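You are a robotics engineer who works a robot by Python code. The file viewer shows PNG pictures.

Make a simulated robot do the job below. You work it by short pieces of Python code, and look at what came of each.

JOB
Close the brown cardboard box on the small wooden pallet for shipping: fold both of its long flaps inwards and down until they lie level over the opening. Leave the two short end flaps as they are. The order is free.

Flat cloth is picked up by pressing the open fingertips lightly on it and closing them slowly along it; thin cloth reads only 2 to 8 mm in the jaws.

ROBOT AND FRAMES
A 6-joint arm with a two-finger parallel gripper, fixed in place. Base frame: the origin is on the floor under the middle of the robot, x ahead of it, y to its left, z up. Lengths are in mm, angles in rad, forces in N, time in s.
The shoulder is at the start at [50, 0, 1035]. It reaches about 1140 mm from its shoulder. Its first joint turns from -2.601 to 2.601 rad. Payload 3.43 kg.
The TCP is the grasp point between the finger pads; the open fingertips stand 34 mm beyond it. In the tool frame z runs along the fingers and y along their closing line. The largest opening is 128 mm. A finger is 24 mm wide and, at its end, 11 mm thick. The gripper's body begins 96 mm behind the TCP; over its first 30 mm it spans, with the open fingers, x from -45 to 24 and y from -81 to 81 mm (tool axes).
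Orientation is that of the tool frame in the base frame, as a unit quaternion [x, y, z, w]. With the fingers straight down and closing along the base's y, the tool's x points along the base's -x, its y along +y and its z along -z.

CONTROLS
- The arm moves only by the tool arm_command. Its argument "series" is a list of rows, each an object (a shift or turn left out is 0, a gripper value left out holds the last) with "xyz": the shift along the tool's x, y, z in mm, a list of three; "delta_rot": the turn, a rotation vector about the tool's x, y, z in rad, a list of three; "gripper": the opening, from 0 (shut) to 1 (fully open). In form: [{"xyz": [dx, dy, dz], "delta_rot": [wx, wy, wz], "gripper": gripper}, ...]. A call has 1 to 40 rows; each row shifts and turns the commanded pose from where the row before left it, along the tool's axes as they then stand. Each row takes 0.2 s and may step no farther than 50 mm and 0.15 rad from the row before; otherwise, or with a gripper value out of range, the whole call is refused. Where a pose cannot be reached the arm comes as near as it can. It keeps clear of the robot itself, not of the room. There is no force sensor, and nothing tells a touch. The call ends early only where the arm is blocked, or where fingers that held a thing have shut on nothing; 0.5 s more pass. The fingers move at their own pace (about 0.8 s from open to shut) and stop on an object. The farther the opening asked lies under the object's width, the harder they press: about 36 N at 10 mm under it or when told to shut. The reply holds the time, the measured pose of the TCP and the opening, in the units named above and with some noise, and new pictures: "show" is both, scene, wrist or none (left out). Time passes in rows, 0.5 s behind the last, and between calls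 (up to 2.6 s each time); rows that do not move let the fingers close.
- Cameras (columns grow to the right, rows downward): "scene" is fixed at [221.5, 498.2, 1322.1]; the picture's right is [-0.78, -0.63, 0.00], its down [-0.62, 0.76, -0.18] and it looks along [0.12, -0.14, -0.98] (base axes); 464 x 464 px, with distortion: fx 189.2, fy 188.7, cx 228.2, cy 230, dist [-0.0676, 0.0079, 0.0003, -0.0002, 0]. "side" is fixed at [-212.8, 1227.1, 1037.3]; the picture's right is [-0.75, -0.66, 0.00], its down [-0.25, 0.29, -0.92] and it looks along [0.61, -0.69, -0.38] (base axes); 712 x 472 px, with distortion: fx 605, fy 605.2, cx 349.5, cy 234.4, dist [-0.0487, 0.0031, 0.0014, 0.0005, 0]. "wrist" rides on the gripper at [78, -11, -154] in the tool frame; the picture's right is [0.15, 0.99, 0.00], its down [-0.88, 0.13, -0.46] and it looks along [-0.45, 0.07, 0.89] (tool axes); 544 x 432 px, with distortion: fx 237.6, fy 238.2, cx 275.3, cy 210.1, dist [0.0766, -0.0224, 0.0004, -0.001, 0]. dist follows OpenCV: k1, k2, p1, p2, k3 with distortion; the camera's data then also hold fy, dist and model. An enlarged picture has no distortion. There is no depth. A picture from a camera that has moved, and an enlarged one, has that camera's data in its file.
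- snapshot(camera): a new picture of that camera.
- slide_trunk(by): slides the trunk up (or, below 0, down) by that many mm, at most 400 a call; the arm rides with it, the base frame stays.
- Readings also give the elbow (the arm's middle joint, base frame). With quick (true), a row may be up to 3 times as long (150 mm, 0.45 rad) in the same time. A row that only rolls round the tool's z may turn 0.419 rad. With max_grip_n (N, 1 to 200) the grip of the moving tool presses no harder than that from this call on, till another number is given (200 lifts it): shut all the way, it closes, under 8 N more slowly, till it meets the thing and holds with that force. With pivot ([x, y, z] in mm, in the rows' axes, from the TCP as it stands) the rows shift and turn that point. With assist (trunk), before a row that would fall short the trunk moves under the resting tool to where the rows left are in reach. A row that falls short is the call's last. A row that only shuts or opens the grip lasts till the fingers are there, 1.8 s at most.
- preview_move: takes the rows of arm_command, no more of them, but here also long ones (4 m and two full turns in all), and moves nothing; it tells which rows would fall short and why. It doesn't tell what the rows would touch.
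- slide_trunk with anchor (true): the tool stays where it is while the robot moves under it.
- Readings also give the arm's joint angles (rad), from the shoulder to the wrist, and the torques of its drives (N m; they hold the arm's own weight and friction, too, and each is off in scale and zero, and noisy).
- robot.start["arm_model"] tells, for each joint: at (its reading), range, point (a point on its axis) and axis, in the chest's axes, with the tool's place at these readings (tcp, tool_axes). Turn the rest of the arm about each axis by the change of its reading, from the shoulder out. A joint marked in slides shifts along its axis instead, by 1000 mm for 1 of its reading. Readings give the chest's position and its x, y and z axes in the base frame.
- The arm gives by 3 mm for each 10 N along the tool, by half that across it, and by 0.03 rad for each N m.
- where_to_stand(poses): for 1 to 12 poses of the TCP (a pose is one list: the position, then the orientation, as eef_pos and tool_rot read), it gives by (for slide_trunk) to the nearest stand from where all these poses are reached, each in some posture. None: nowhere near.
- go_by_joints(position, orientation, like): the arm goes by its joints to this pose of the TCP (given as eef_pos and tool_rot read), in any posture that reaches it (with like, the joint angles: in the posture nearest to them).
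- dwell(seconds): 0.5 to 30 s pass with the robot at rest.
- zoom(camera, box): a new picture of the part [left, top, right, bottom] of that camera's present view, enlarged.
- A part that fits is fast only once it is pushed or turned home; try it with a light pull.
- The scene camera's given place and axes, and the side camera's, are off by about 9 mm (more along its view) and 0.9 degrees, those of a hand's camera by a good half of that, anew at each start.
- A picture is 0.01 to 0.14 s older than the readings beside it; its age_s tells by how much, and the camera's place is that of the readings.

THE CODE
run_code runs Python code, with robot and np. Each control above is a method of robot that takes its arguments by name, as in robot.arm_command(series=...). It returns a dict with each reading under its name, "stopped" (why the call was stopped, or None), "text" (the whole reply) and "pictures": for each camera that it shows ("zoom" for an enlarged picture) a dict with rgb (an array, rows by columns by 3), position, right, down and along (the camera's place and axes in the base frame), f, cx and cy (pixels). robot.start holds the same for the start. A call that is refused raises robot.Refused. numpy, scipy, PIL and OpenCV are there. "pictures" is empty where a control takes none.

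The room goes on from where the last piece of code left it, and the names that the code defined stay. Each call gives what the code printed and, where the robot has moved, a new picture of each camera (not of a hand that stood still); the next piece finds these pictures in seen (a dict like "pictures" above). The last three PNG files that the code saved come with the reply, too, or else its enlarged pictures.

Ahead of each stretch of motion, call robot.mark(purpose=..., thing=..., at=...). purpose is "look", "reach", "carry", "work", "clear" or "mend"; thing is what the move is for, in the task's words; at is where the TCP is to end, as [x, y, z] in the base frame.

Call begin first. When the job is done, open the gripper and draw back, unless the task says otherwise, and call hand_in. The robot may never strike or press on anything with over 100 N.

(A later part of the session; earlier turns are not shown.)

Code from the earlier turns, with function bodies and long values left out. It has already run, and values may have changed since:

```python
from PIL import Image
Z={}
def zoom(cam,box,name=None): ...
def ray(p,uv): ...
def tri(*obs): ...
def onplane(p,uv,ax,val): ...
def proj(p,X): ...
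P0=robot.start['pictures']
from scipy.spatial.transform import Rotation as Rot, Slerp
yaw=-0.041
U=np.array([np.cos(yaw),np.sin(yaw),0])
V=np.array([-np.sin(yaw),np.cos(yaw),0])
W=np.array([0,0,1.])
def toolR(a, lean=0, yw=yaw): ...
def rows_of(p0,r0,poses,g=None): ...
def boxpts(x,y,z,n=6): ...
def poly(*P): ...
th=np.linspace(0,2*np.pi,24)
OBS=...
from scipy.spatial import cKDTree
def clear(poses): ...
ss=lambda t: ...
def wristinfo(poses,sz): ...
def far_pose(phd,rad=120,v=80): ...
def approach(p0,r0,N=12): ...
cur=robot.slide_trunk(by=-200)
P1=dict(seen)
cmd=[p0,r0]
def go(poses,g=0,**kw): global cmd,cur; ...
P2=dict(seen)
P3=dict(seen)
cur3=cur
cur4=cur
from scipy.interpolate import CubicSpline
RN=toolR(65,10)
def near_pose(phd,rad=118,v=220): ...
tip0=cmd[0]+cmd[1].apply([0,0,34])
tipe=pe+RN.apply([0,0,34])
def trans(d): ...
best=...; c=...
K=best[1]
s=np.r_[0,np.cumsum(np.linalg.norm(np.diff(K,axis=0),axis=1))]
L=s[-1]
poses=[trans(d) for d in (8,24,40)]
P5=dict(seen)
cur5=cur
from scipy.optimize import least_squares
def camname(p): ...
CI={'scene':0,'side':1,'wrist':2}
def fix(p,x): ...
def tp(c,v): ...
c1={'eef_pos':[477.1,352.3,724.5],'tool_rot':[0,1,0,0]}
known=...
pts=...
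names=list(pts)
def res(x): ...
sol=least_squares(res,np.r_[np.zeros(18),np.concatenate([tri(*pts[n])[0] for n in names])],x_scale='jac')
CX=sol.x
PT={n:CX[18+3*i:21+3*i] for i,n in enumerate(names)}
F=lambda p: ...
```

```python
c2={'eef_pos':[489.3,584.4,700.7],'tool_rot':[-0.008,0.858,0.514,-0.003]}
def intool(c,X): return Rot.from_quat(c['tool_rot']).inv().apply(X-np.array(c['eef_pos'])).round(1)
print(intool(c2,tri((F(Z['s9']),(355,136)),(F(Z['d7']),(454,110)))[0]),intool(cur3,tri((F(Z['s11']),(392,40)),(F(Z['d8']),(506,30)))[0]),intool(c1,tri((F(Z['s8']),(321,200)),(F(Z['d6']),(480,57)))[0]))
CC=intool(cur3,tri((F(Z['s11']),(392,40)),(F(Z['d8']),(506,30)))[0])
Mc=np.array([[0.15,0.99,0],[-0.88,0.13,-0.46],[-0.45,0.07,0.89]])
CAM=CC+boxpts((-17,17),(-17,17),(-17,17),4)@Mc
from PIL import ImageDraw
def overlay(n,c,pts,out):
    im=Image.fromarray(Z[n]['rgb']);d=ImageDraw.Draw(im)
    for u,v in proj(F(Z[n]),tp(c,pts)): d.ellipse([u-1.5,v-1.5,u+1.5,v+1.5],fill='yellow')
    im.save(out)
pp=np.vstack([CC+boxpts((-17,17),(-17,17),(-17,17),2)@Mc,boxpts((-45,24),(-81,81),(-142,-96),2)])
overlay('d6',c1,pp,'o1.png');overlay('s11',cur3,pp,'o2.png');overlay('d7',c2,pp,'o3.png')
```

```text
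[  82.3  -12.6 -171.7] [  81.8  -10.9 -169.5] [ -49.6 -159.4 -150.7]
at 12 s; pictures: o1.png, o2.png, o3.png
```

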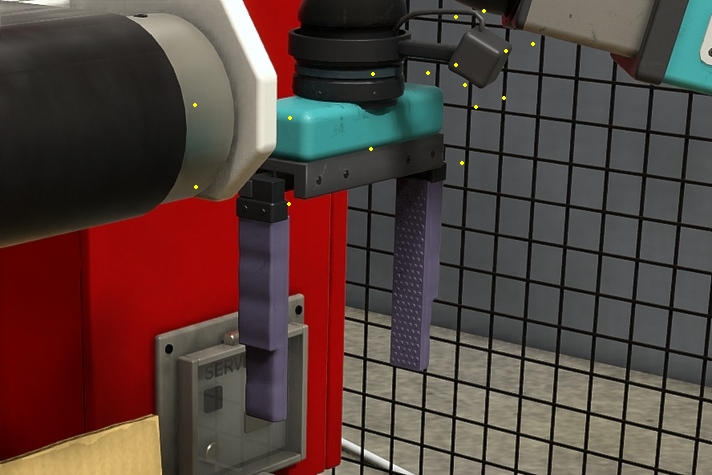

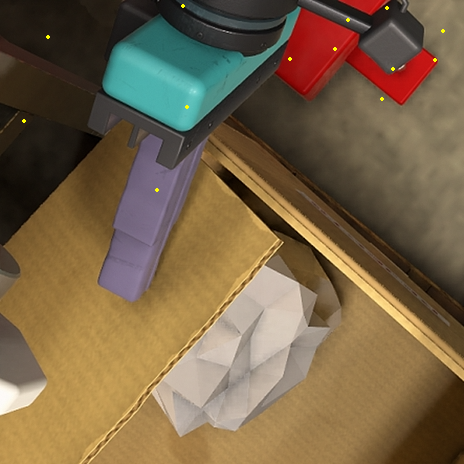

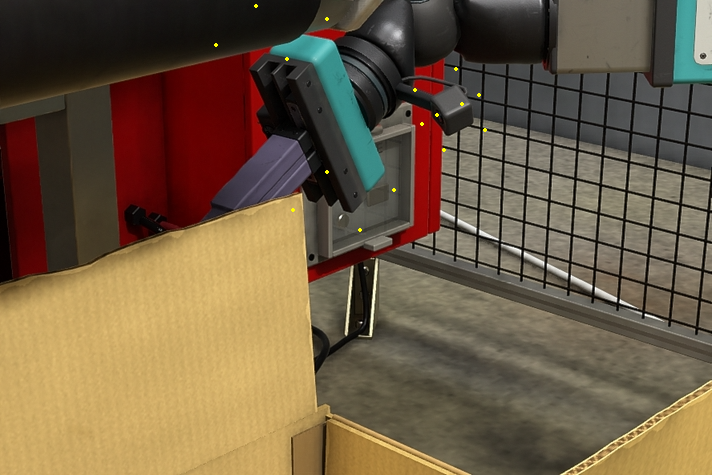

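```python
HN=PT['D']+3*U;HN[2]=561
ph0=np.arctan2((PT['C']-HN)@U,(PT['C']-HN)@W);print(np.degrees(ph0))
CAM=CC+boxpts((-15,15),(-15,15),(-15,15),4)@Mc
def hand(g):
    h=64*g;f=[]
    for sg in (1,-1):
        f+= [boxpts((-12,12),(sg*h,sg*(h+11)),(-6,34),4),boxpts((-12,12),(sg*h,sg*(h+18)),(-96,-6),5)]
    return {'fing':np.vstack(f),'body':boxpts((-45,24),(-81,81),(-140,-96),9),'cam':CAM,'wrist':np.array([[38*np.cos(t),38*np.sin(t),z] for t in th[::2] for z in np.linspace(-285,-140,9)])}
def dbox(X,o,ax,lo,hi):
    q=(X-o)@np.array(ax).T;d=np.maximum(np.array(lo)-q,q-np.array(hi))
    return (np.linalg.norm(np.maximum(d,0),axis=1)+np.minimum(d.max(1),0)).min()
en=np.sin(ph0)*U+np.cos(ph0)*W;nn=np.cross(V,en)
SH=np.array([50,0,837.])
def clr(p,r,g):
    H={k:r.apply(v)+p for k,v in hand(g).items()};w=p-r.apply([0,0,246]);H['arm']=np.linspace(w,SH,40);o=[]
    for k,X in H.items():
        m=50 if k=='arm' else 0
        o+=[(dbox(X,HN,[en,V,nn],[0,12,-3],[168,632,3])-m,k,'nflap'),(dbox(X,HN,[U,V,W],[-3,0,-430],[3,645,0])-m,k,'wall'),
            (dbox(X,HN,[U,V,W],[165,12,-8],[335,632,4])-m,k,'closed'),(dbox(X,HN,[U,V,W],[0,0,-430],[335,14,0])-m,k,'end'),
            (dbox(X,np.zeros(3),np.eye(3),[308,565,850],[800,1300,980])-m,k,'conv')]
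    return min(o)
def mend_pose(a,lean,yw,g,u,dv,z):
    # the leading inner edge of the lower fingertip at box coords u, dv beyond the flap's edge, height z
    r=toolR(a,lean,yaw+np.radians(yw));X=HN+U*u+V*((PT['S1']-HN)@V+dv);X[2]=z
    return X-r.apply([0,-64*g,34]),r
R=[]
for g in (0,0.6,1):
  for a in (25,30,35,40,45,50):
    for lean in (0,-10,-20,-30):
      for yw in (-5,0,5,10):
        for u in (50,65,80,95,110):
            p,r=mend_pose(a,lean,yw,g,u,18,500-(18*np.tan(np.radians(a)))-(14 if g==0 else 0))
            d=wristinfo([(p,r)],837)[0]
            if d[0]<892: R.append((clr(p,r,g),g,a,lean,yw,u,d))
R.sort(reverse=True)
for g in (0,0.6,1):
    for x in [x for x in R if x[1]==g][:6]: print(x)
```

```text
-7.861058043099356
((np.float64(20.481636804207987), 'cam', 'nflap'), 0, 45, -20, 5, 50, (889, -12, 43))
((np.float64(15.796882620236437), 'body', 'closed'), 0, 45, -20, 0, 65, (882, -12, 40))
((np.float64(14.703432709592644), 'cam', 'nflap'), 0, 40, -20, 5, 50, (875, -13, 38))
((np.float64(14.539216378224296), 'body', 'closed'), 0, 35, -10, 10, 65, (865, -14, 33))
((np.float64(14.476914442610251), 'body', 'closed'), 0, 40, -10, 10, 65, (876, -12, 38))
((np.float64(13.875794174220061), 'body', 'closed'), 0, 45, -10, 10, 65, (889, -11, 42))
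((np.float64(23.025371661998335), 'cam', 'nflap'), 0.6, 35, -20, 5, 50, (877, -11, 35))
((np.float64(22.454441327992498), 'body', 'closed'), 0.6, 35, -20, 0, 65, (870, -11, 31))
((np.float64(22.108175555942786), 'body', 'closed'), 0.6, 35, -30, -5, 50, (865, -12, 29))
((np.float64(21.585583758983034), 'body', 'closed'), 0.6, 40, -20, 0, 65, (885, -10, 37))
((np.float64(19.593774449473116), 'body', 'closed'), 0.6, 40, -30, -5, 50, (880, -11, 35))
((np.float64(17.923023006570094), 'body', 'closed'), 0.6, 25, -30, 0, 50, (850, -14, 24))
((np.float64(26.915211536805014), 'cam', 'nflap'), 1, 40, -20, -5, 65, (891, -9, 34))
((np.float64(26.210520292994197), 'body', 'closed'), 1, 30, -20, 5, 50, (873, -11, 31))
((np.float64(25.912881688333833), 'body', 'closed'), 1, 35, -20, 5, 50, (889, -10, 36))
((np.float64(23.931299283373974), 'body', 'closed'), 1, 30, -30, -5, 50, (861, -12, 25))
((np.float64(23.18786498267026), 'body', 'closed'), 1, 30, -20, 0, 65, (866, -11, 27))
((np.float64(22.437894096955883), 'body', 'closed'), 1, 35, -20, 0, 65, (882, -10, 32))
at 12 s; pictures: none, as the robot has not moved
```

```python
RM=toolR(44,-20,yaw+np.radians(5))
ve=(PT['S1']-HN)@V+1.3;ze=PT['S1'][2]-6
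zt=RM.apply([0,0,1]);slope=-zt[2]/(zt@V)
X=HN+V*(ve+15);X[2]=ze-15*slope-10
pm=X-RM.apply([12,11,34]);pm+=U*(51-(pm+RM.apply([0,0,34])-HN)@U)
tipm=pm+34*zt;print(pm,tipm,zt,slope,clr(pm,RM,0),wristinfo([(pm,RM)],837))
def spline(K):
    K=np.array(K,float);s=np.r_[0,np.cumsum(np.linalg.norm(np.diff(K,axis=0),axis=1))]
    return CubicSpline(s/s[-1],K,bc_type='natural'),s[-1]
def ease(n,a=0.25):
    t=np.linspace(0,1,400);v=np.minimum(1,np.minimum(t,1-t)/a);c=np.cumsum(v);c=(c-c[0])/(c[-1]-c[0])
    return np.interp(np.arange(1,n+1)/n,t,c)
tip0=cmd[0]+cmd[1].apply([0,0,34])
sp,L=spline([tip0,[250,790,615],tipm-150*zt+[-6,0,0],tipm-60*zt,tipm]);sl=Slerp([0,1],Rot.concatenate([cmd[1],RM]))
way_in=[]
for t in ease(15):
    r=sl(float(ss(t/0.7)));way_in.append((sp(t)-r.apply([0,0,34]),r))
for (p,r),row in zip(way_in,rows_of(*cmd,way_in)): print(p.round(),clr(p,r,0),wristinfo([(p,r)],837),round(np.linalg.norm(row['xyz'])),round(np.linalg.norm(row['delta_rot']),3))
print(robot.preview_move(series=rows_of(*cmd,way_in+[(pm+[0,0,45],RM)],0))['text'])
```

```text
[ 188.53848879 1007.06175996  496.79557528] [ 179.33800894 1031.11953563  474.60155356] [-0.27060235  0.70758164 -0.65276534] 0.9380222014630412 (np.float64(21.18406255197189), 'cam', 'nflap') [(876, -12, 42)]
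[312. 621. 624.] (np.float64(27.16870078603074), 'fing', 'closed') [(551, -4, 60)] 6 0.0
[306. 636. 627.] (np.float64(29.941413788936643), 'fing', 'closed') [(560, -4, 60)] 16 0.005
[296. 661. 631.] (np.float64(34.14539837244968), 'fing', 'closed') [(576, -3, 59)] 27 0.022
[282. 695. 636.] (np.float64(8.50098939559767), 'arm', 'conv') [(600, -3, 58)] 38 0.05
[269. 733. 639.] (np.float64(-7.163400122925786), 'arm', 'conv') [(628, -3, 57)] 40 0.072
[256. 772. 638.] (np.float64(-7.043279313912535), 'wrist', 'conv') [(658, -3, 55)] 41 0.08
[246. 811. 632.] (np.float64(1.723023399655176), 'wrist', 'conv') [(691, -3, 54)] 41 0.078
[236. 850. 621.] (np.float64(14.889739032227427), 'wrist', 'conv') [(724, -4, 52)] 41 0.066
[227. 886. 604.] (np.float64(32.35535897739223), 'body', 'closed') [(756, -5, 50)] 41 0.042
[219. 918. 581.] (np.float64(16.5904225759592), 'body', 'closed') [(786, -7, 48)] 40 0.01
[211. 947. 554.] (np.float64(13.499751498638918), 'body', 'closed') [(815, -9, 46)] 41 0.0
[202. 973. 528.] (np.float64(16.33290508118327), 'body', 'closed') [(841, -10, 44)] 38 0.0
[195. 992. 510.] (np.float64(18.562300708802837), 'body', 'closed') [(861, -11, 43)] 27 0.0
[ 190. 1003.  500.] (np.float64(21.177198280735915), 'body', 'closed') [(873, -12, 42)] 16 0.0
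[ 189. 1007.  497.] (np.float64(21.184062551971905), 'cam', 'nflap') [(876, -12, 42)] 5 0.0
every row is in reach
at 12 s; pictures: scene, wrist, side
```

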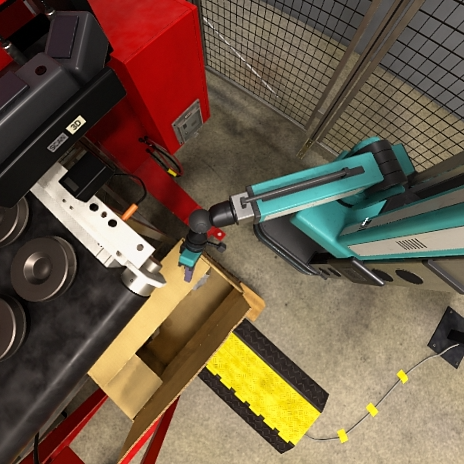

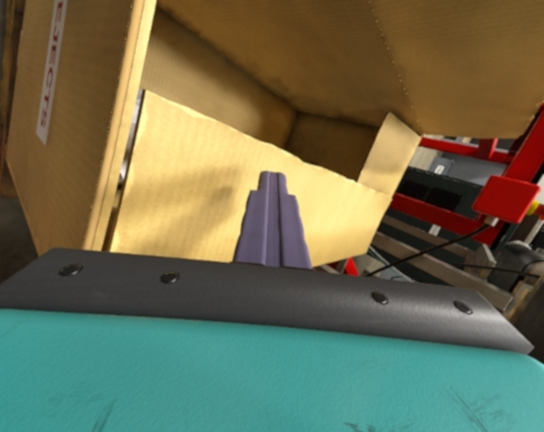

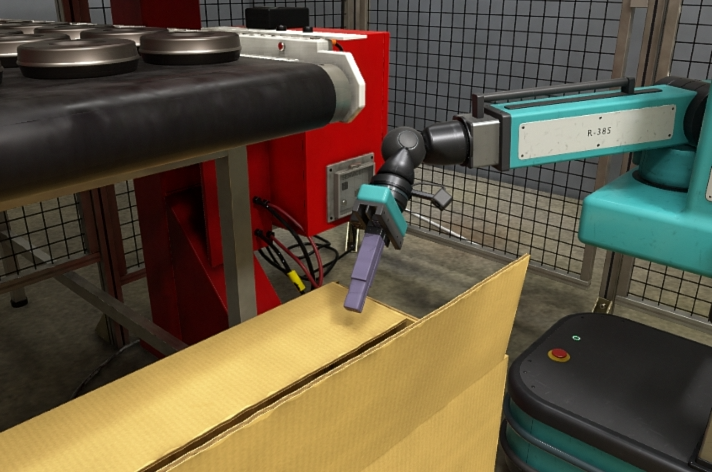

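```python
yw0=yaw+0.39*(1-ss(40/457.83/0.36))
def mk_in(x1,x2,t0,t1,am,ts):
    sp,L=spline([tip0,[x1,770,600],[x2,915,568],tipm-55*zt+[-3,0,0],tipm]);o=[]
    for t in ts:
        k=ss((t-t0)/(t1-t0));j=ss(t/0.35)
        r=toolR(44.36+(am-44.36)*j+(44-am)*k,-20*k,yw0+(yaw+np.radians(5)-yw0)*j);o.append((sp(t)-r.apply([0,0,34]),r))
    return o
R=[]
for x1 in (225,240):
  for x2 in (205,215,225):
    for t0,t1 in ((.25,.7),(.35,.8),(.45,.9)):
      for am in (38,44):
        o=mk_in(x1,x2,t0,t1,am,np.linspace(0,1,21));c=np.array([clr(p,r,0)[0] for p,r in o])
        R.append((round(c.min(),1),round(np.minimum(c,40).mean(),1),x1,x2,t0,t1,am,min(w[0] for w in wristinfo(o,837))))
R.sort(key=lambda x:-(x[0]+x[1]));print(R[:5])
way_in=mk_in(*R[0][2:7],ease(15))
for (p,r),row in zip(way_in,rows_of(*cmd,way_in)): print(p.round(),clr(p,r,0),wristinfo([(p,r)],837),round(np.linalg.norm(row['xyz'])),round(np.linalg.norm(row['delta_rot']),3))
```

```text
[(np.float64(17.9), np.float64(29.2), 225, 205, 0.25, 0.7, 38, 548), (np.float64(18.2), np.float64(28.9), 240, 205, 0.35, 0.8, 38, 548), (np.float64(18.7), np.float64(27.8), 240, 205, 0.45, 0.9, 38, 548), (np.float64(17.9), np.float64(28.5), 225, 205, 0.35, 0.8, 44, 548), (np.float64(17.9), np.float64(28.4), 225, 205, 0.35, 0.8, 38, 548)]
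[310. 620. 623.] (np.float64(26.388783247394827), 'fing', 'closed') [(550, -4, 60)] 6 0.001
[300. 633. 623.] (np.float64(26.909231410975167), 'fing', 'closed') [(552, -4, 58)] 17 0.013
[282. 654. 624.] (np.float64(27.583140585119168), 'fing', 'closed') [(554, -5, 54)] 28 0.047
[258. 684. 624.] (np.float64(30.67408471236552), 'fing', 'closed') [(556, -5, 47)] 38 0.091
[237. 719. 622.] (np.float64(43.63094101435493), 'fing', 'closed') [(568, -6, 40)] 40 0.088
[224. 756. 621.] (np.float64(42.91461191912714), 'cam', 'nflap') [(601, -6, 40)] 40 0.061
[218. 797. 617.] (np.float64(40.4278555757789), 'wrist', 'conv') [(647, -5, 43)] 41 0.098
[216. 838. 609.] (np.float64(38.142812957610865), 'wrist', 'conv') [(696, -6, 46)] 42 0.105
[215. 877. 597.] (np.float64(29.236582941391013), 'body', 'closed') [(742, -6, 48)] 41 0.078
[212. 913. 577.] (np.float64(21.089438543084434), 'body', 'closed') [(780, -7, 48)] 41 0.021
[206. 945. 553.] (np.float64(17.330013091144103), 'body', 'closed') [(812, -9, 46)] 41 0.0
[199. 973. 529.] (np.float64(18.94451442152824), 'body', 'closed') [(840, -10, 44)] 38 0.0
[193. 992. 511.] (np.float64(19.820994661875854), 'body', 'closed') [(860, -11, 43)] 27 0.0
[ 190. 1003.  500.] (np.float64(21.491219977745782), 'body', 'closed') [(873, -12, 42)] 16 0.0
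[ 189. 1007.  497.] (np.float64(21.1840625519719), 'cam', 'nflap') [(876, -12, 42)] 5 0.0
at 12 s; pictures: none, as the robot has not moved
```

```python
ARG=R[0][2:7]
way=mk_in(*ARG,0.915*ease(14))
print(max(np.linalg.norm(r['xyz']) for r in rows_of(*cmd,way)),max(np.linalg.norm(r['delta_rot']) for r in rows_of(*cmd,way)))
pv=robot.preview_move(series=rows_of(*cmd,way,0))['text'];print(pv)
assert 'every row' in pv
robot.mark(purpose='mend',thing='far short end flap',at=(pm+[0,0,43]).round().tolist())
go(way)
zoom('wrist',[200,70,400,250],'w8')
zoom('scene',[70,330,204,464],'s15')
print(proj(F(Z['w8']),[PT['S1'],PT['S1']+U*50,PT['Dfar'],PT['Afar92']]))
```

```text
40.95879295725749 0.10294079019528753
every row is in reach
t: 15.0
eef_pos: [200.0, 979.8, 520.6]
tool_rot: [0.048, 0.908, 0.382, -0.169]
gripper_width: 0.0
joint angles: [-1.311, 1.386, 0.0, 0.328, 0.698, -0.759, 1.052]
joint torques: [-2.24, 23.62, -1.63, -5.27, 0.69, 0.63, -0.33]
elbow: [237.8, 711.1, 699.0]
joints allow a turn about the tool's z of: [1.92, -4.014]
trunk travel left (down, up): [-310.0, 400.0]
chest position: [-0.6, 0.4, 837.4]
chest axes: [[1.0, -0.0001, 0.0002], [0.0001, 1.0, -0.0001], [-0.0002, 0.0001, 1.0]]
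aim [197.2 979.4 522.4] [ 0.0469  0.9078  0.381  -0.1687] stopped None
w8 (435, 544, 3) {'position': array([165.4, 861. , 640. ]), 'right': array([0.0741, 0.6912, 0.7188]), 'down': array([ 0.9776, -0.1927,  0.0846]), 'along': array([ 0.197 ,  0.6965, -0.6901]), 'f': 586.3, 'cx': 212.9, 'cy': 337.2, 'age_s': 0.031}
s15 (464, 464, 3) {'position': array([ 221.5,  498.2, 1322.1]), 'right': array([-0.7774, -0.629 ,  0.    ]), 'down': array([-0.6182,  0.764 , -0.1849]), 'along': array([ 0.1163, -0.1437, -0.9828]), 'f': 525.8, 'cx': 518.4, 'cy': -284.2, 'age_s': 0.062}
[[270.25553786  95.80987884]
 [275.23567021 250.1772202 ]
 [546.05896752 100.38570748]
 [539.89085795 457.43620046]]
at 15 s; pictures: scene, wrist, side, w8.png, s15.png
```

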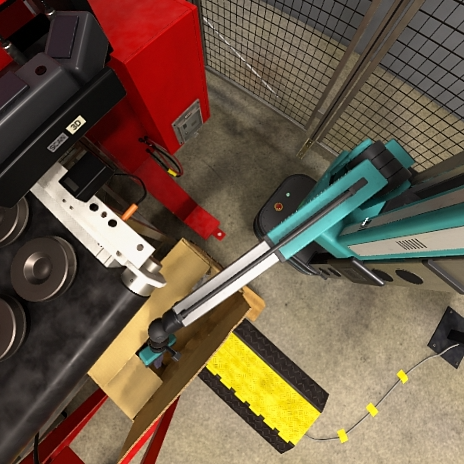

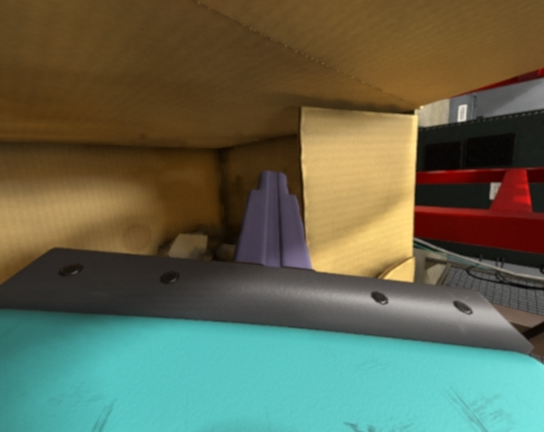

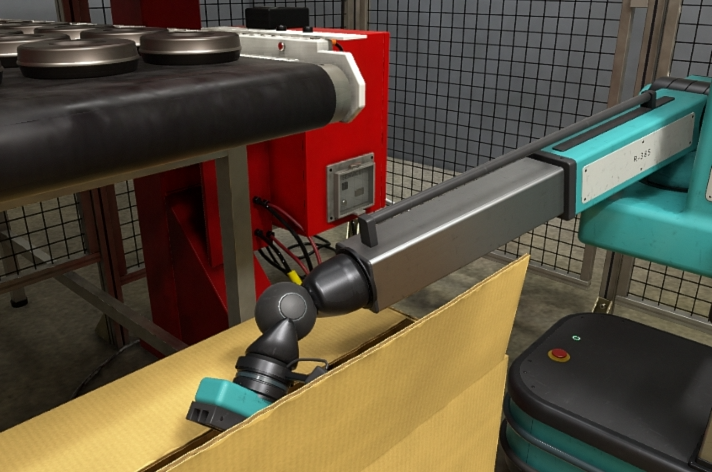

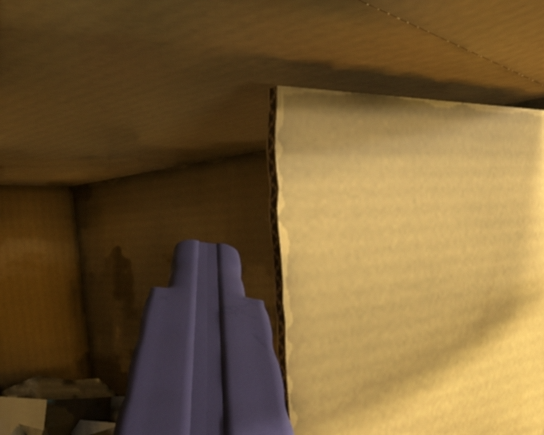

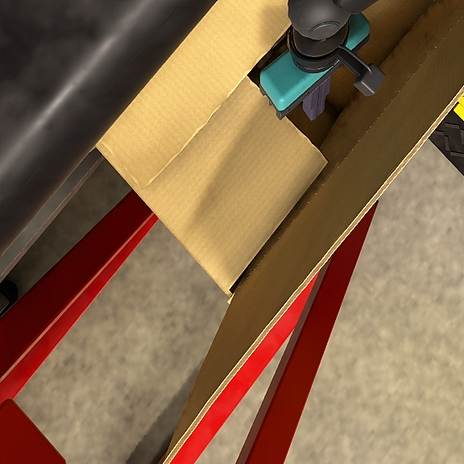

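```python
P6=dict(seen);cur6=cur
poses=mk_in(*ARG,[0.935,0.965,0.99])+[(pm+[0,0,d],RM) for d in (3,11,20,28,35,40,42)]
print([round(clr(p,r,0)[0]) for p,r in poses])
go(poses)
zoom('wrist',[200,70,440,270],'w9')
zoom('scene',[70,330,204,464],'s16')
print(proj(F(Z['w9']),[PT['S0'],PT['S1'],PT['Dfar']]))
```

```text
[20, 20, 21, 22, 23, 24, 25, 26, 27, 27]
t: 17.4
eef_pos: [190.7, 1005.8, 536.9]
tool_rot: [0.046, 0.908, 0.381, -0.169]
gripper_width: 0.0
joint angles: [-1.328, 1.41, 0.0, 0.349, 0.67, -0.768, 1.094]
joint torques: [-2.5, 26.77, -1.39, -1.39, 0.84, 1.19, -0.23]
elbow: [232.6, 735.1, 715.7]
joints allow a turn about the tool's z of: [1.92, -4.014]
trunk travel left (down, up): [-310.0, 400.0]
chest position: [-0.7, 0.3, 837.4]
chest axes: [[1.0, -0.0001, 0.0002], [0.0001, 1.0, 0.0], [-0.0002, 0.0, 1.0]]
aim [ 188.5 1007.1  538.8] [ 0.0469  0.9078  0.381  -0.1687] stopped None
w9 (435, 544, 3) {'position': array([156.3, 886.1, 655.9]), 'right': array([0.073 , 0.6903, 0.7199]), 'down': array([ 0.9771, -0.1943,  0.0871]), 'along': array([ 0.2   ,  0.697 , -0.6887]), 'f': 528.0, 'cx': 176.9, 'cy': 303.3, 'age_s': 0.027}
s16 (464, 464, 3) {'position': array([ 221.5,  498.2, 1322.1]), 'right': array([-0.7774, -0.629 ,  0.    ]), 'down': array([-0.6182,  0.764 , -0.1849]), 'along': array([ 0.1163, -0.1437, -0.9828]), 'f': 525.8, 'cx': 518.4, 'cy': -284.2, 'age_s': 0.125}
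[[224.02908464  93.62412086]
 [149.92257751 114.14221485]
 [427.1281905  109.243608  ]]
at 17 s; pictures: scene, wrist, side, w9.png, s16.png
```

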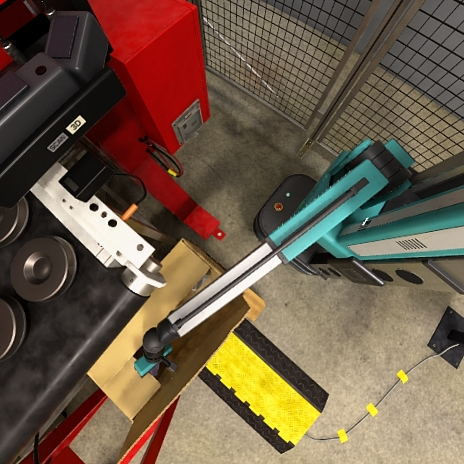

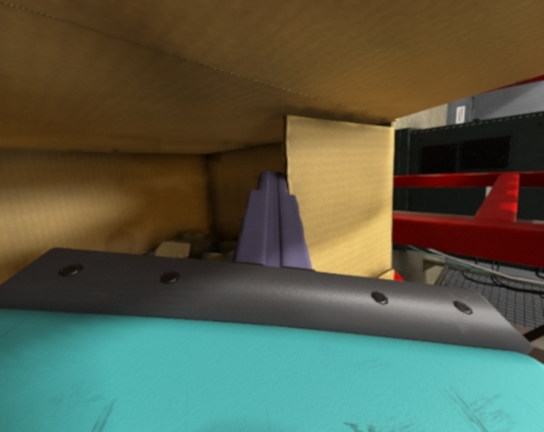

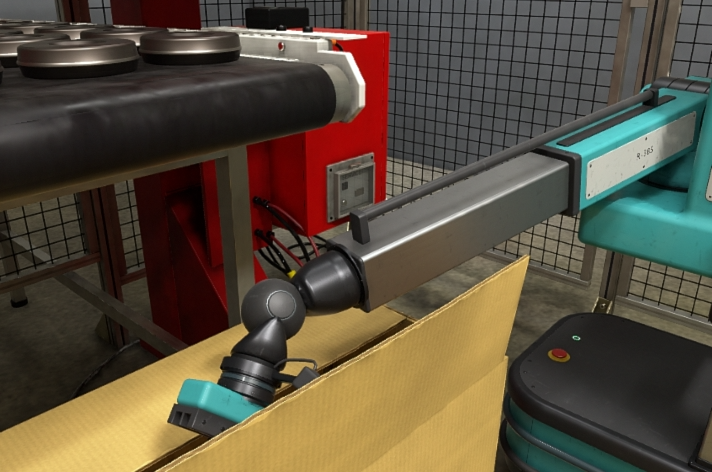

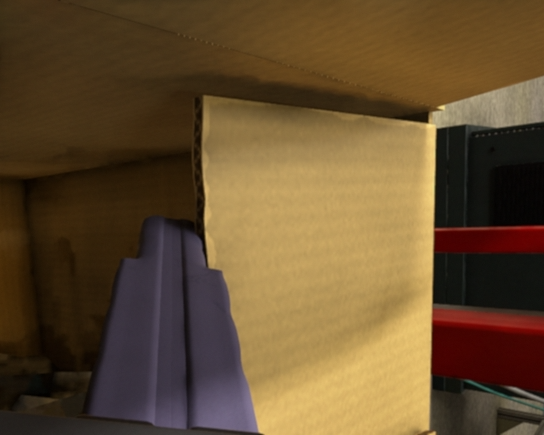

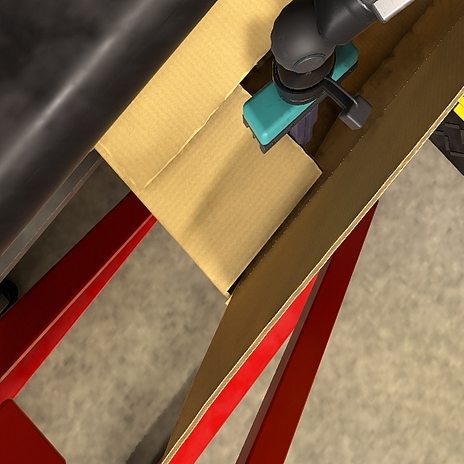

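```python
go([(pm+[0,0,42+d]-V*d*0.12,RM) for d in (3,8,13,16)])
zoom('wrist',[200,70,440,270],'w10')
zoom('scene',[70,330,204,464],'s17')
zoom('side',[310,260,430,350],'d13')
print(proj(F(Z['w10']),[PT['S0'],PT['S1'],PT['Dfar']]))
```

```text
t: 18.5
eef_pos: [190.0, 1005.2, 553.7]
tool_rot: [0.047, 0.908, 0.381, -0.168]
gripper_width: 0.0
joint angles: [-1.328, 1.428, 0.0, 0.346, 0.658, -0.78, 1.112]
joint torques: [-3.6, 25.58, -1.78, -2.14, 0.84, 0.83, -0.33]
elbow: [231.5, 735.7, 728.4]
joints allow a turn about the tool's z of: [1.745, -4.014]
trunk travel left (down, up): [-310.0, 400.0]
chest position: [-0.6, 0.3, 837.4]
chest axes: [[1.0, -0.0001, 0.0001], [0.0001, 1.0, 0.0], [-0.0001, 0.0, 1.0]]
aim [ 188.5 1005.1  554.8] [ 0.0469  0.9078  0.381  -0.1687] stopped None
w10 (435, 544, 3) {'position': array([155.8, 886.3, 672.5]), 'right': array([0.0735, 0.6902, 0.7198]), 'down': array([ 0.9772, -0.1938,  0.086 ]), 'along': array([ 0.1989,  0.6971, -0.6888]), 'f': 528.0, 'cx': 176.9, 'cy': 303.3, 'age_s': 0.041}
s17 (464, 464, 3) {'position': array([ 221.5,  498.2, 1322.1]), 'right': array([-0.7774, -0.629 ,  0.    ]), 'down': array([-0.6182,  0.764 , -0.1849]), 'along': array([ 0.1163, -0.1437, -0.9828]), 'f': 525.8, 'cx': 518.4, 'cy': -284.2, 'age_s': 0.106}
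d13 (475, 712, 3) {'position': array([-212.8, 1227.1, 1037.3]), 'right': array([-0.7483, -0.6634,  0.    ]), 'down': array([-0.2535,  0.2859, -0.9241]), 'along': array([ 0.6131, -0.6915, -0.3821]), 'f': 3185.8, 'cx': 247.9, 'cy': -134.8, 'age_s': 0.118}
[[183.85278482 105.44310696]
 [119.35943466 123.32110297]
 [394.55342916 115.93419298]]
at 18 s; pictures: scene, wrist, side, w10.png, s17.png, d13.png
```

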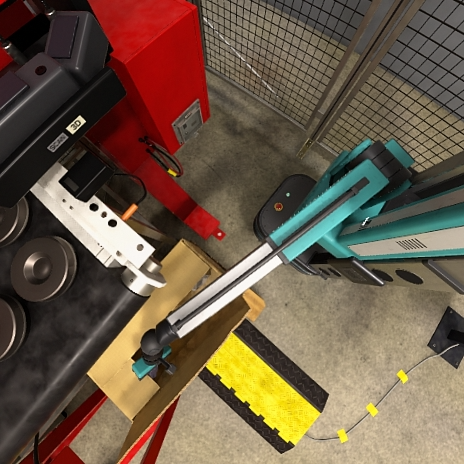

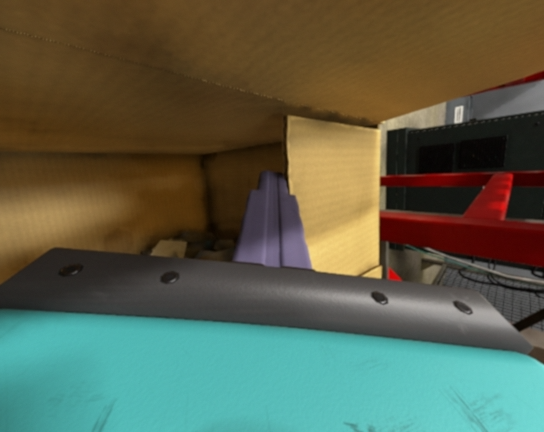

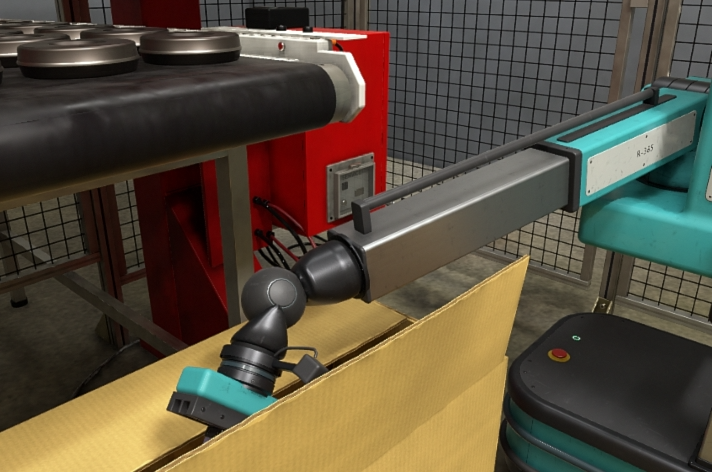

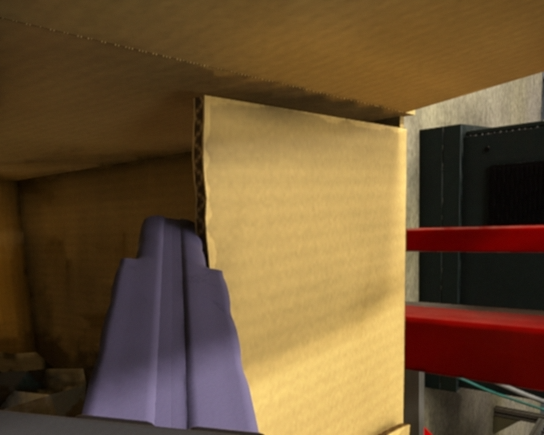

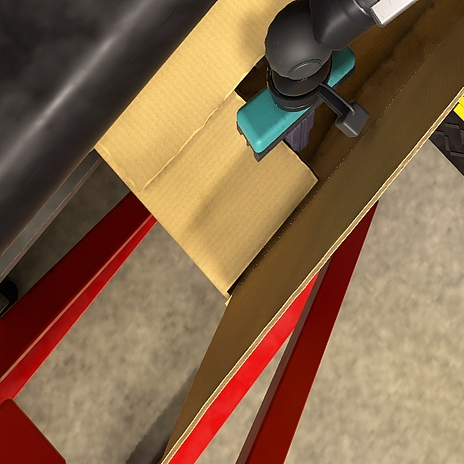

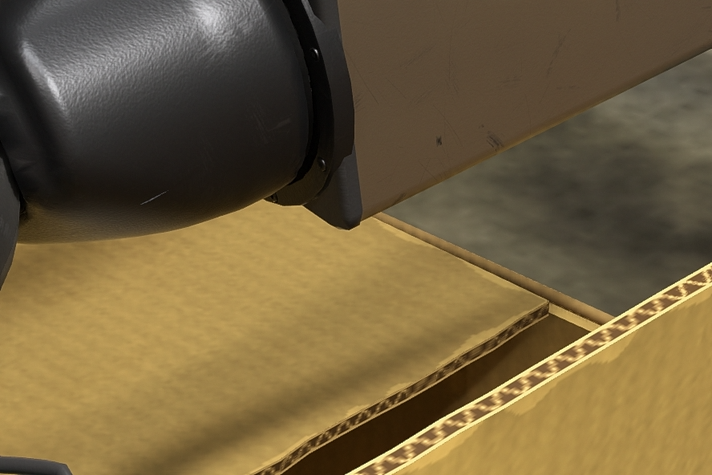

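```python
HN=HN+4*V
tip0=cmd[0]+cmd[1].apply([0,0,34]);VN=300
tipe=near_pose(-19,v=VN)[0]+RN.apply([0,0,34])
def mk_out(x2,x3,t0,t1,ts):
    sp,L=spline([tip0,tip0-42*zt-8*V,[x2,935,650],[x3,895,735],[108,872,768],[66,860,738],tipe]);o=[]
    for t in ts:
        k=ss((t-t0)/(t1-t0));j=ss((t-0.2)/0.65)
        r=toolR(44+21*j,-20+30*k,yaw+np.radians(5)*(1-j));o.append((sp(t)-r.apply([0,0,34]),r))
    return o
R=[]
for x2 in (190,205,220):
  for x3 in (160,180):
    for t0,t1 in ((.1,.6),(.15,.75),(.25,.7)):
        o=mk_out(x2,x3,t0,t1,np.linspace(0,1,26));c=np.array([clr(p,r,0)[0] for p,r in o])
        R.append((round(c[:20].min(),1),round(np.minimum(c,40).mean(),1),x2,x3,t0,t1))
R.sort(key=lambda x:-(x[0]+x[1]));print(R[:4],tipe)
way=mk_out(*R[0][2:],ease(17))
for (p,r),row in zip(way,rows_of(*cmd,way)): print(p.round(),clr(p,r,0),wristinfo([(p,r)],837),round(np.linalg.norm(row['xyz'])),round(np.linalg.norm(row['delta_rot']),3))
narc=[near_pose(a,v=VN) for a in np.arange(-10,91,10)]
print(clear(narc),wristinfo(narc,837))
print(robot.preview_move(series=rows_of(*cmd,way+narc,0))['text'])
```

```text
[(np.float64(27.9), np.float64(33.3), 190, 180, 0.1, 0.6), (np.float64(26.4), np.float64(32.7), 190, 160, 0.1, 0.6), (np.float64(15.6), np.float64(31.5), 205, 180, 0.1, 0.6), (np.float64(14.1), np.float64(31.0), 205, 160, 0.1, 0.6)] [ 66.46931302 857.13827821 671.84041656]
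[ 190. 1002.  557.] (np.float64(30.75896543974438), 'cam', 'nflap') [(861, -8, 45)] 4 0.0
[193. 991. 564.] (np.float64(35.33084441144227), 'body', 'closed') [(851, -8, 46)] 13 0.0
[198. 975. 576.] (np.float64(35.32411373702099), 'body', 'closed') [(835, -7, 47)] 21 0.0
[201. 955. 596.] (np.float64(41.06581141343271), 'body', 'closed') [(814, -6, 48)] 28 0.014
[199. 935. 625.] (np.float64(28.116914384060014), 'wrist', 'conv') [(788, -3, 48)] 35 0.07
[195. 919. 658.] (np.float64(31.07000432785857), 'arm', 'conv') [(769, 0, 49)] 37 0.111
[192. 904. 693.] (np.float64(54.74029073769654), 'arm', 'conv') [(756, 3, 53)] 38 0.13
[189. 890. 727.] (np.float64(70.85133706872372), 'fing', 'nflap') [(752, 6, 58)] 37 0.127
[178. 877. 759.] (np.float64(66.79339918954759), 'fing', 'nflap') [(753, 9, 64)] 35 0.103
[154. 868. 784.] (np.float64(50.24065876481987), 'fing', 'nflap') [(761, 12, 70)] 37 0.071
[120. 861. 798.] (np.float64(35.661245153021575), 'fing', 'nflap') [(767, 13, 75)] 38 0.059
[ 84. 853. 792.] (np.float64(30.600244939384396), 'fing', 'nflap') [(767, 13, 78)] 37 0.04
[ 60. 846. 768.] (np.float64(18.69265675051057), 'fing', 'nflap') [(759, 11, 77)] 35 0.014
[ 55. 843. 741.] (np.float64(24.22600137842132), 'fing', 'nflap') [(752, 9, 75)] 28 0.0
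[ 57. 843. 720.] (np.float64(24.809987858602497), 'fing', 'nflap') [(748, 8, 74)] 21 0.0
[ 60. 843. 706.] (np.float64(24.095849997867735), 'fing', 'nflap') [(747, 7, 73)] 13 0.0
[ 61. 843. 702.] (np.float64(23.80418049506861), 'fing', 'nflap') [(746, 7, 72)] 4 0.0
{'cable': (262, 'wrist', 8), 'plate': (165, 'wrist', 8), 'cheek': (98, 'wrist', 9), 'knob': (128, 'wrist', 10), 'roller': (82, 'wrist', 9), 'leg': (325, 'body', 10), 'nflap': (1, 'fing', 1)} [(746, 7, 73), (745, 7, 73), (745, 7, 72), (745, 7, 72), (745, 7, 71), (745, 6, 70), (745, 5, 69), (745, 3, 67), (746, 2, 66), (746, 0, 64), (747, -1, 63)]
every row is in reach
at 18 s; pictures: scene, wrist, side
```

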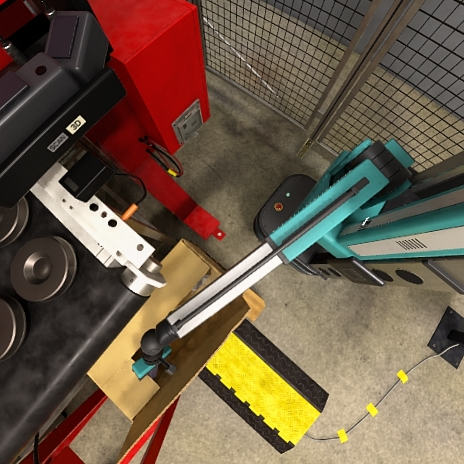

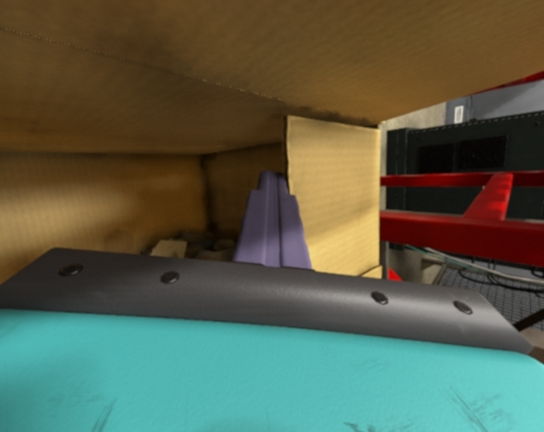

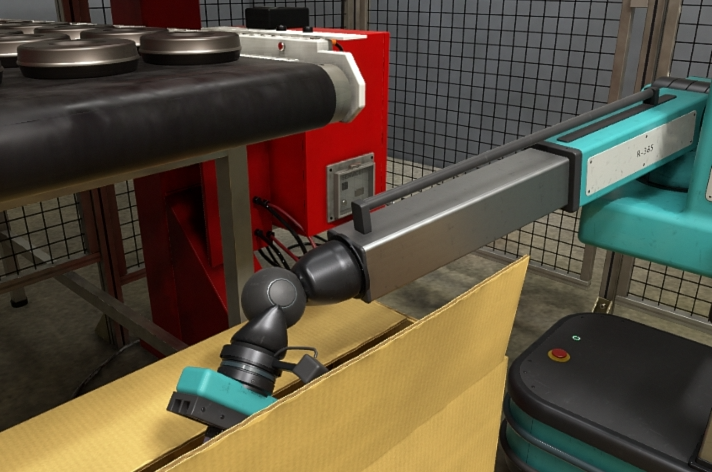

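```python
robot.mark(purpose='reach',thing='second long flap',at=way[-1][0].round().tolist())
go(way)
zoom('scene',[70,330,204,464],'s18')
zoom('side',[310,260,430,350],'d14')
```

```text
t: 22.2
eef_pos: [61.9, 843.3, 699.9]
tool_rot: [0.002, 0.973, 0.214, 0.09]
gripper_width: 0.0
joint angles: [-1.613, 1.681, 0.0, 0.227, -0.204, -1.258, 1.637]
joint torques: [-2.86, 20.63, -1.52, 3.6, -0.15, 0.6, -0.33]
elbow: [21.5, 640.3, 910.9]
joints allow a turn about the tool's z of: [1.222, -4.538]
trunk travel left (down, up): [-310.0, 400.0]
chest position: [-0.7, 0.4, 837.4]
chest axes: [[1.0, 0.0, 0.0002], [0.0, 1.0, -0.0001], [-0.0002, 0.0001, 1.0]]
aim [ 60.5 843.  702.2] [0.0011 0.9728 0.2138 0.0895] stopped None
s18 (464, 464, 3) {'position': array([ 221.5,  498.2, 1322.1]), 'right': array([-0.7774, -0.629 ,  0.    ]), 'down': array([-0.6182,  0.764 , -0.1849]), 'along': array([ 0.1163, -0.1437, -0.9828]), 'f': 525.8, 'cx': 518.4, 'cy': -284.2, 'age_s': 0.066}
d14 (475, 712, 3) {'position': array([-212.8, 1227.1, 1037.3]), 'right': array([-0.7483, -0.6634,  0.    ]), 'down': array([-0.2535,  0.2859, -0.9241]), 'along': array([ 0.6131, -0.6915, -0.3821]), 'f': 3185.8, 'cx': 247.9, 'cy': -134.8, 'age_s': 0.079}
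at 22 s; pictures: scene, wrist, side, s18.png, d14.png
```

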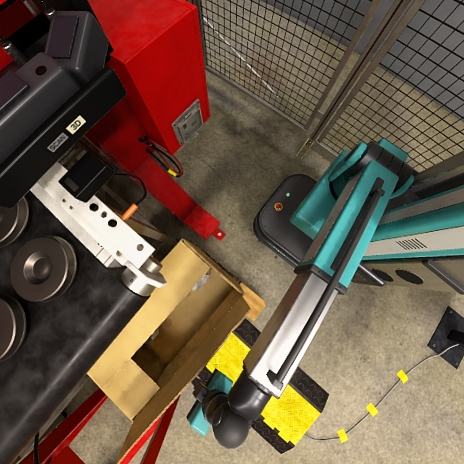

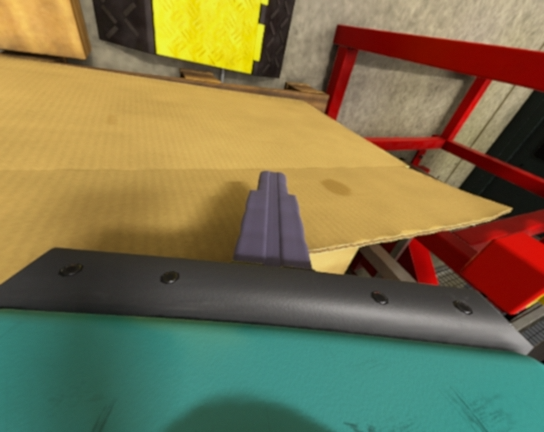

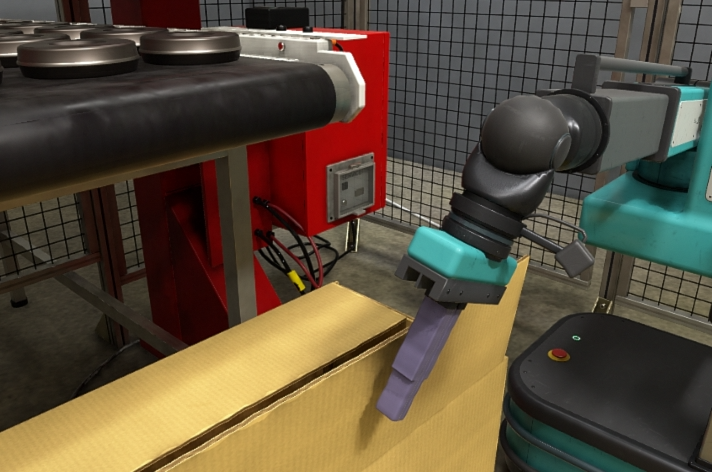

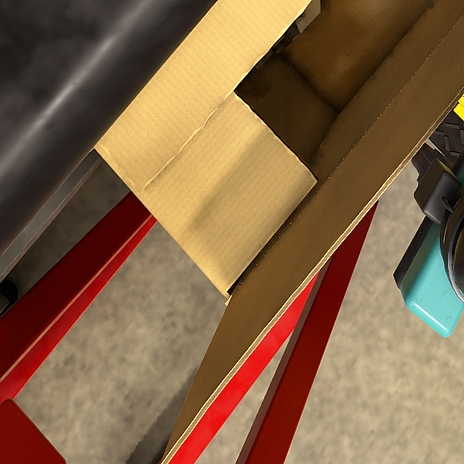

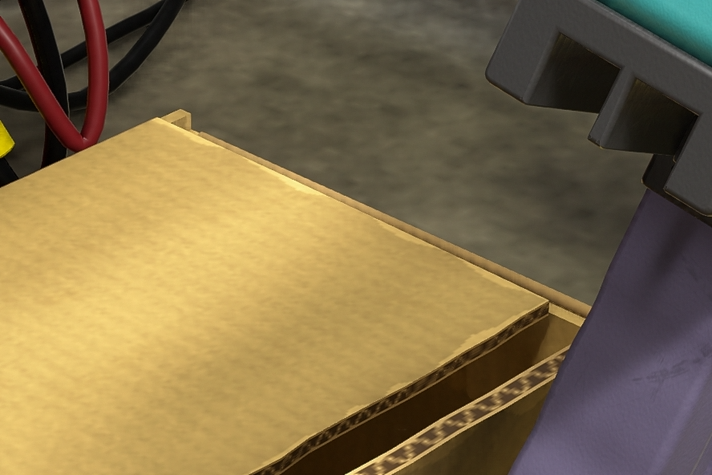

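```python
robot.mark(purpose='work',thing='second long flap',at=near_pose(89,v=VN)[0].round().tolist())
go([near_pose(a,v=VN) for a in (-16,-11,-5,2,10,18,26,34,42,50,57,64,70,75,79,82,84)])
zoom('side',[330,270,480,380],'d15')
zoom('scene',[70,330,204,464],'s19')
zoom('side',[100,350,300,472],'d16')
```

```text
t: 26.0
eef_pos: [231.2, 837.1, 609.5]
tool_rot: [0.002, 0.973, 0.214, 0.09]
gripper_width: 0.0
joint angles: [-1.384, 1.56, 0.0, 0.227, -0.106, -1.103, 1.412]
joint torques: [-1.65, 20.92, -1.36, -0.97, -0.08, 0.63, -0.32]
elbow: [170.6, 634.7, 831.5]
joints allow a turn about the tool's z of: [1.571, -4.363]
trunk travel left (down, up): [-310.0, 400.0]
chest position: [-0.6, 0.4, 837.4]
chest axes: [[1.0, 0.0, 0.0002], [0.0, 1.0, -0.0001], [-0.0002, 0.0001, 1.0]]
aim [231.2 836.  612.1] [0.0011 0.9728 0.2138 0.0895] stopped None
d15 (475, 712, 3) {'position': array([-212.8, 1227.1, 1037.3]), 'right': array([-0.7483, -0.6634,  0.    ]), 'down': array([-0.2535,  0.2859, -0.9241]), 'along': array([ 0.6131, -0.6915, -0.3821]), 'f': 2599.3, 'cx': 116.6, 'cy': -153.2, 'age_s': 0.072}
s19 (464, 464, 3) {'position': array([ 221.5,  498.2, 1322.1]), 'right': array([-0.7774, -0.629 ,  0.    ]), 'down': array([-0.6182,  0.764 , -0.1849]), 'along': array([ 0.1163, -0.1437, -0.9828]), 'f': 525.8, 'cx': 518.4, 'cy': -284.2, 'age_s': 0.06}
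d16 (475, 712, 3) {'position': array([-212.8, 1227.1, 1037.3]), 'right': array([-0.7483, -0.6634,  0.    ]), 'down': array([-0.2535,  0.2859, -0.9241]), 'along': array([ 0.6131, -0.6915, -0.3821]), 'f': 2113.3, 'cx': 885.3, 'cy': -385.6, 'age_s': 0.072}
at 26 s; pictures: scene, wrist, side, d15.png, s19.png, d16.png
```

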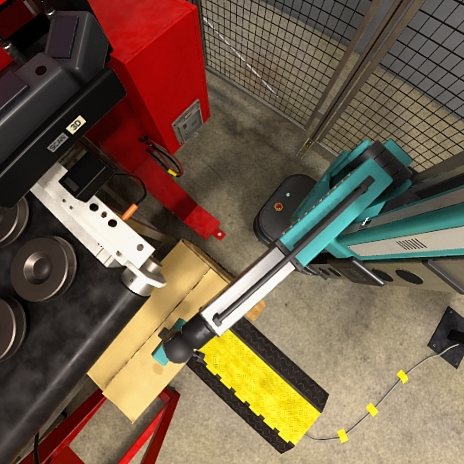

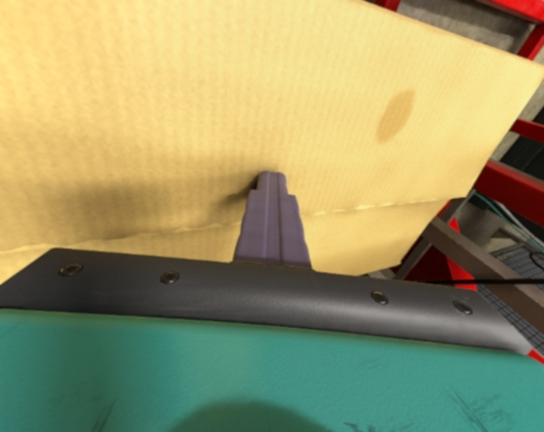

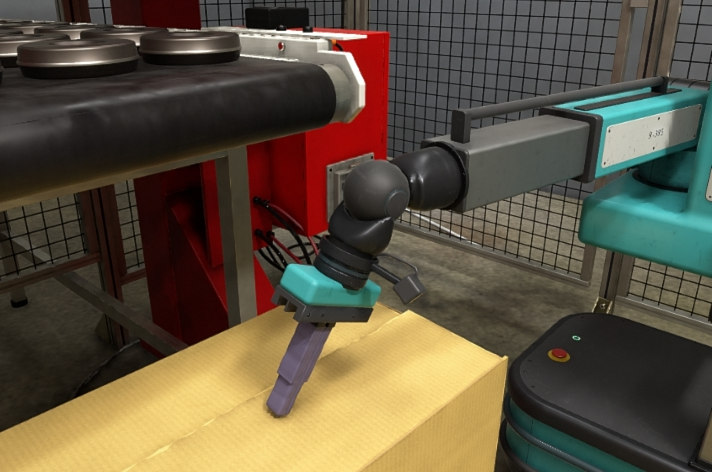

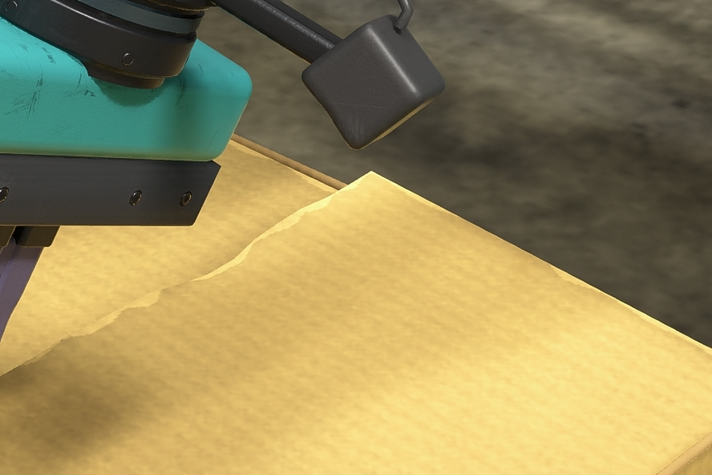

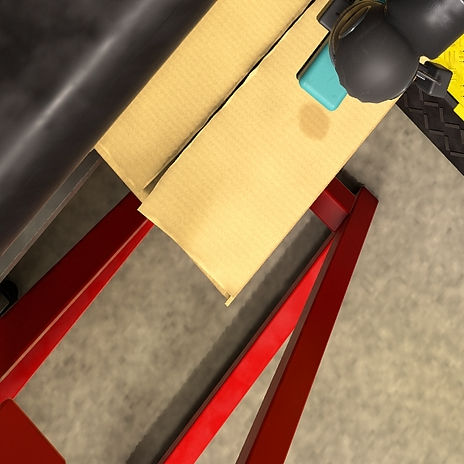

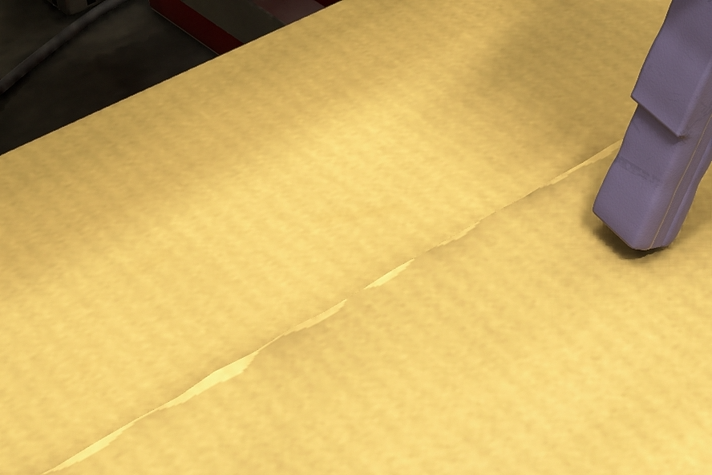

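```python
yy=PT['A92'][1]+2.5
print('first',onplane(F(Z['d14']),(548,301),1,yy),'hinge',onplane(F(Z['d14']),(157,118),1,yy-6.7))
print('first at 92',onplane(F(Z['d12']),(550,303),1,yy-2.5))
print('second',onplane(F(Z['d15']),(372,172),1,yy))
zoom('side',[470,335,530,380],'d17')
zoom('scene',[185,245,235,295],'s20')
```

```text
first [274.1 549.5 561. ] hinge [439.3 542.8 563.4]
first at 92 [275.1 547.  558.9]
second [270.  549.5 575.1]
d17 (475, 712, 3) {'position': array([-212.8, 1227.1, 1037.3]), 'right': array([-0.7483, -0.6634,  0.    ]), 'down': array([-0.2535,  0.2859, -0.9241]), 'along': array([ 0.6131, -0.6915, -0.3821]), 'f': 6300.8, 'cx': -1218.4, 'cy': -1049.7, 'age_s': 0.072}
s20 (464, 464, 3) {'position': array([ 221.5,  498.2, 1322.1]), 'right': array([-0.7774, -0.629 ,  0.    ]), 'down': array([-0.6182,  0.764 , -0.1849]), 'along': array([ 0.1163, -0.1437, -0.9828]), 'f': 1727.0, 'cx': 400.1, 'cy': -137.4, 'age_s': 0.06}
at 26 s; pictures: d17.png, s20.png
```

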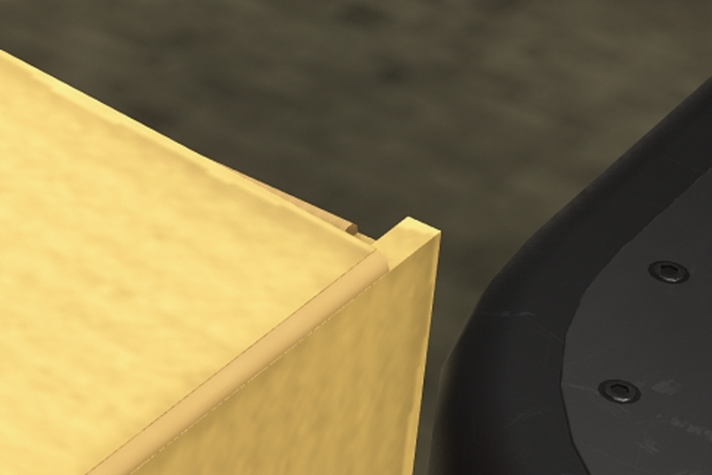

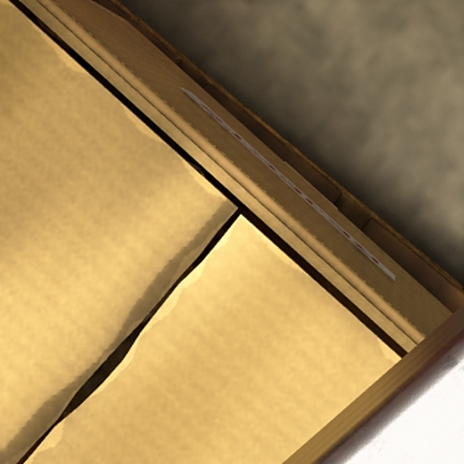

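```python
go([near_pose(a,v=VN) for a in (85.2,86.6,87.5,87.9)])
zoom('side',[330,270,480,380],'d18')
zoom('scene',[70,330,204,464],'s21')
print(proj(F(Z['d18']),[[270.5,549.5,563.4],[274.1,549.5,561]]))
```

```text
t: 27.1
eef_pos: [234.0, 836.0, 602.7]
tool_rot: [0.002, 0.973, 0.214, 0.09]
gripper_width: 0.0
joint angles: [-1.382, 1.552, 0.0, 0.227, -0.106, -1.094, 1.412]
joint torques: [-2.19, 20.38, -1.7, -0.52, 0.0, 0.62, -0.36]
elbow: [170.8, 638.1, 825.0]
joints allow a turn about the tool's z of: [1.571, -4.363]
trunk travel left (down, up): [-310.0, 400.0]
chest position: [-0.7, 0.4, 837.4]
chest axes: [[1.0, 0.0, 0.0002], [0.0, 1.0, -0.0001], [-0.0002, 0.0001, 1.0]]
aim [232.  836.  604.9] [0.0011 0.9728 0.2138 0.0895] stopped None
d18 (475, 712, 3) {'position': array([-212.8, 1227.1, 1037.3]), 'right': array([-0.7483, -0.6634,  0.    ]), 'down': array([-0.2535,  0.2859, -0.9241]), 'along': array([ 0.6131, -0.6915, -0.3821]), 'f': 2599.3, 'cx': 116.6, 'cy': -153.2, 'age_s': 0.087}
s21 (464, 464, 3) {'position': array([ 221.5,  498.2, 1322.1]), 'right': array([-0.7774, -0.629 ,  0.    ]), 'down': array([-0.6182,  0.764 , -0.1849]), 'along': array([ 0.1163, -0.1437, -0.9828]), 'f': 525.8, 'cx': 518.4, 'cy': -284.2, 'age_s': 0.075}
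[[369.52282747 199.84153292]
 [361.27440061 202.3006348 ]]
at 27 s; pictures: scene, wrist, side, d18.png, s21.png
```

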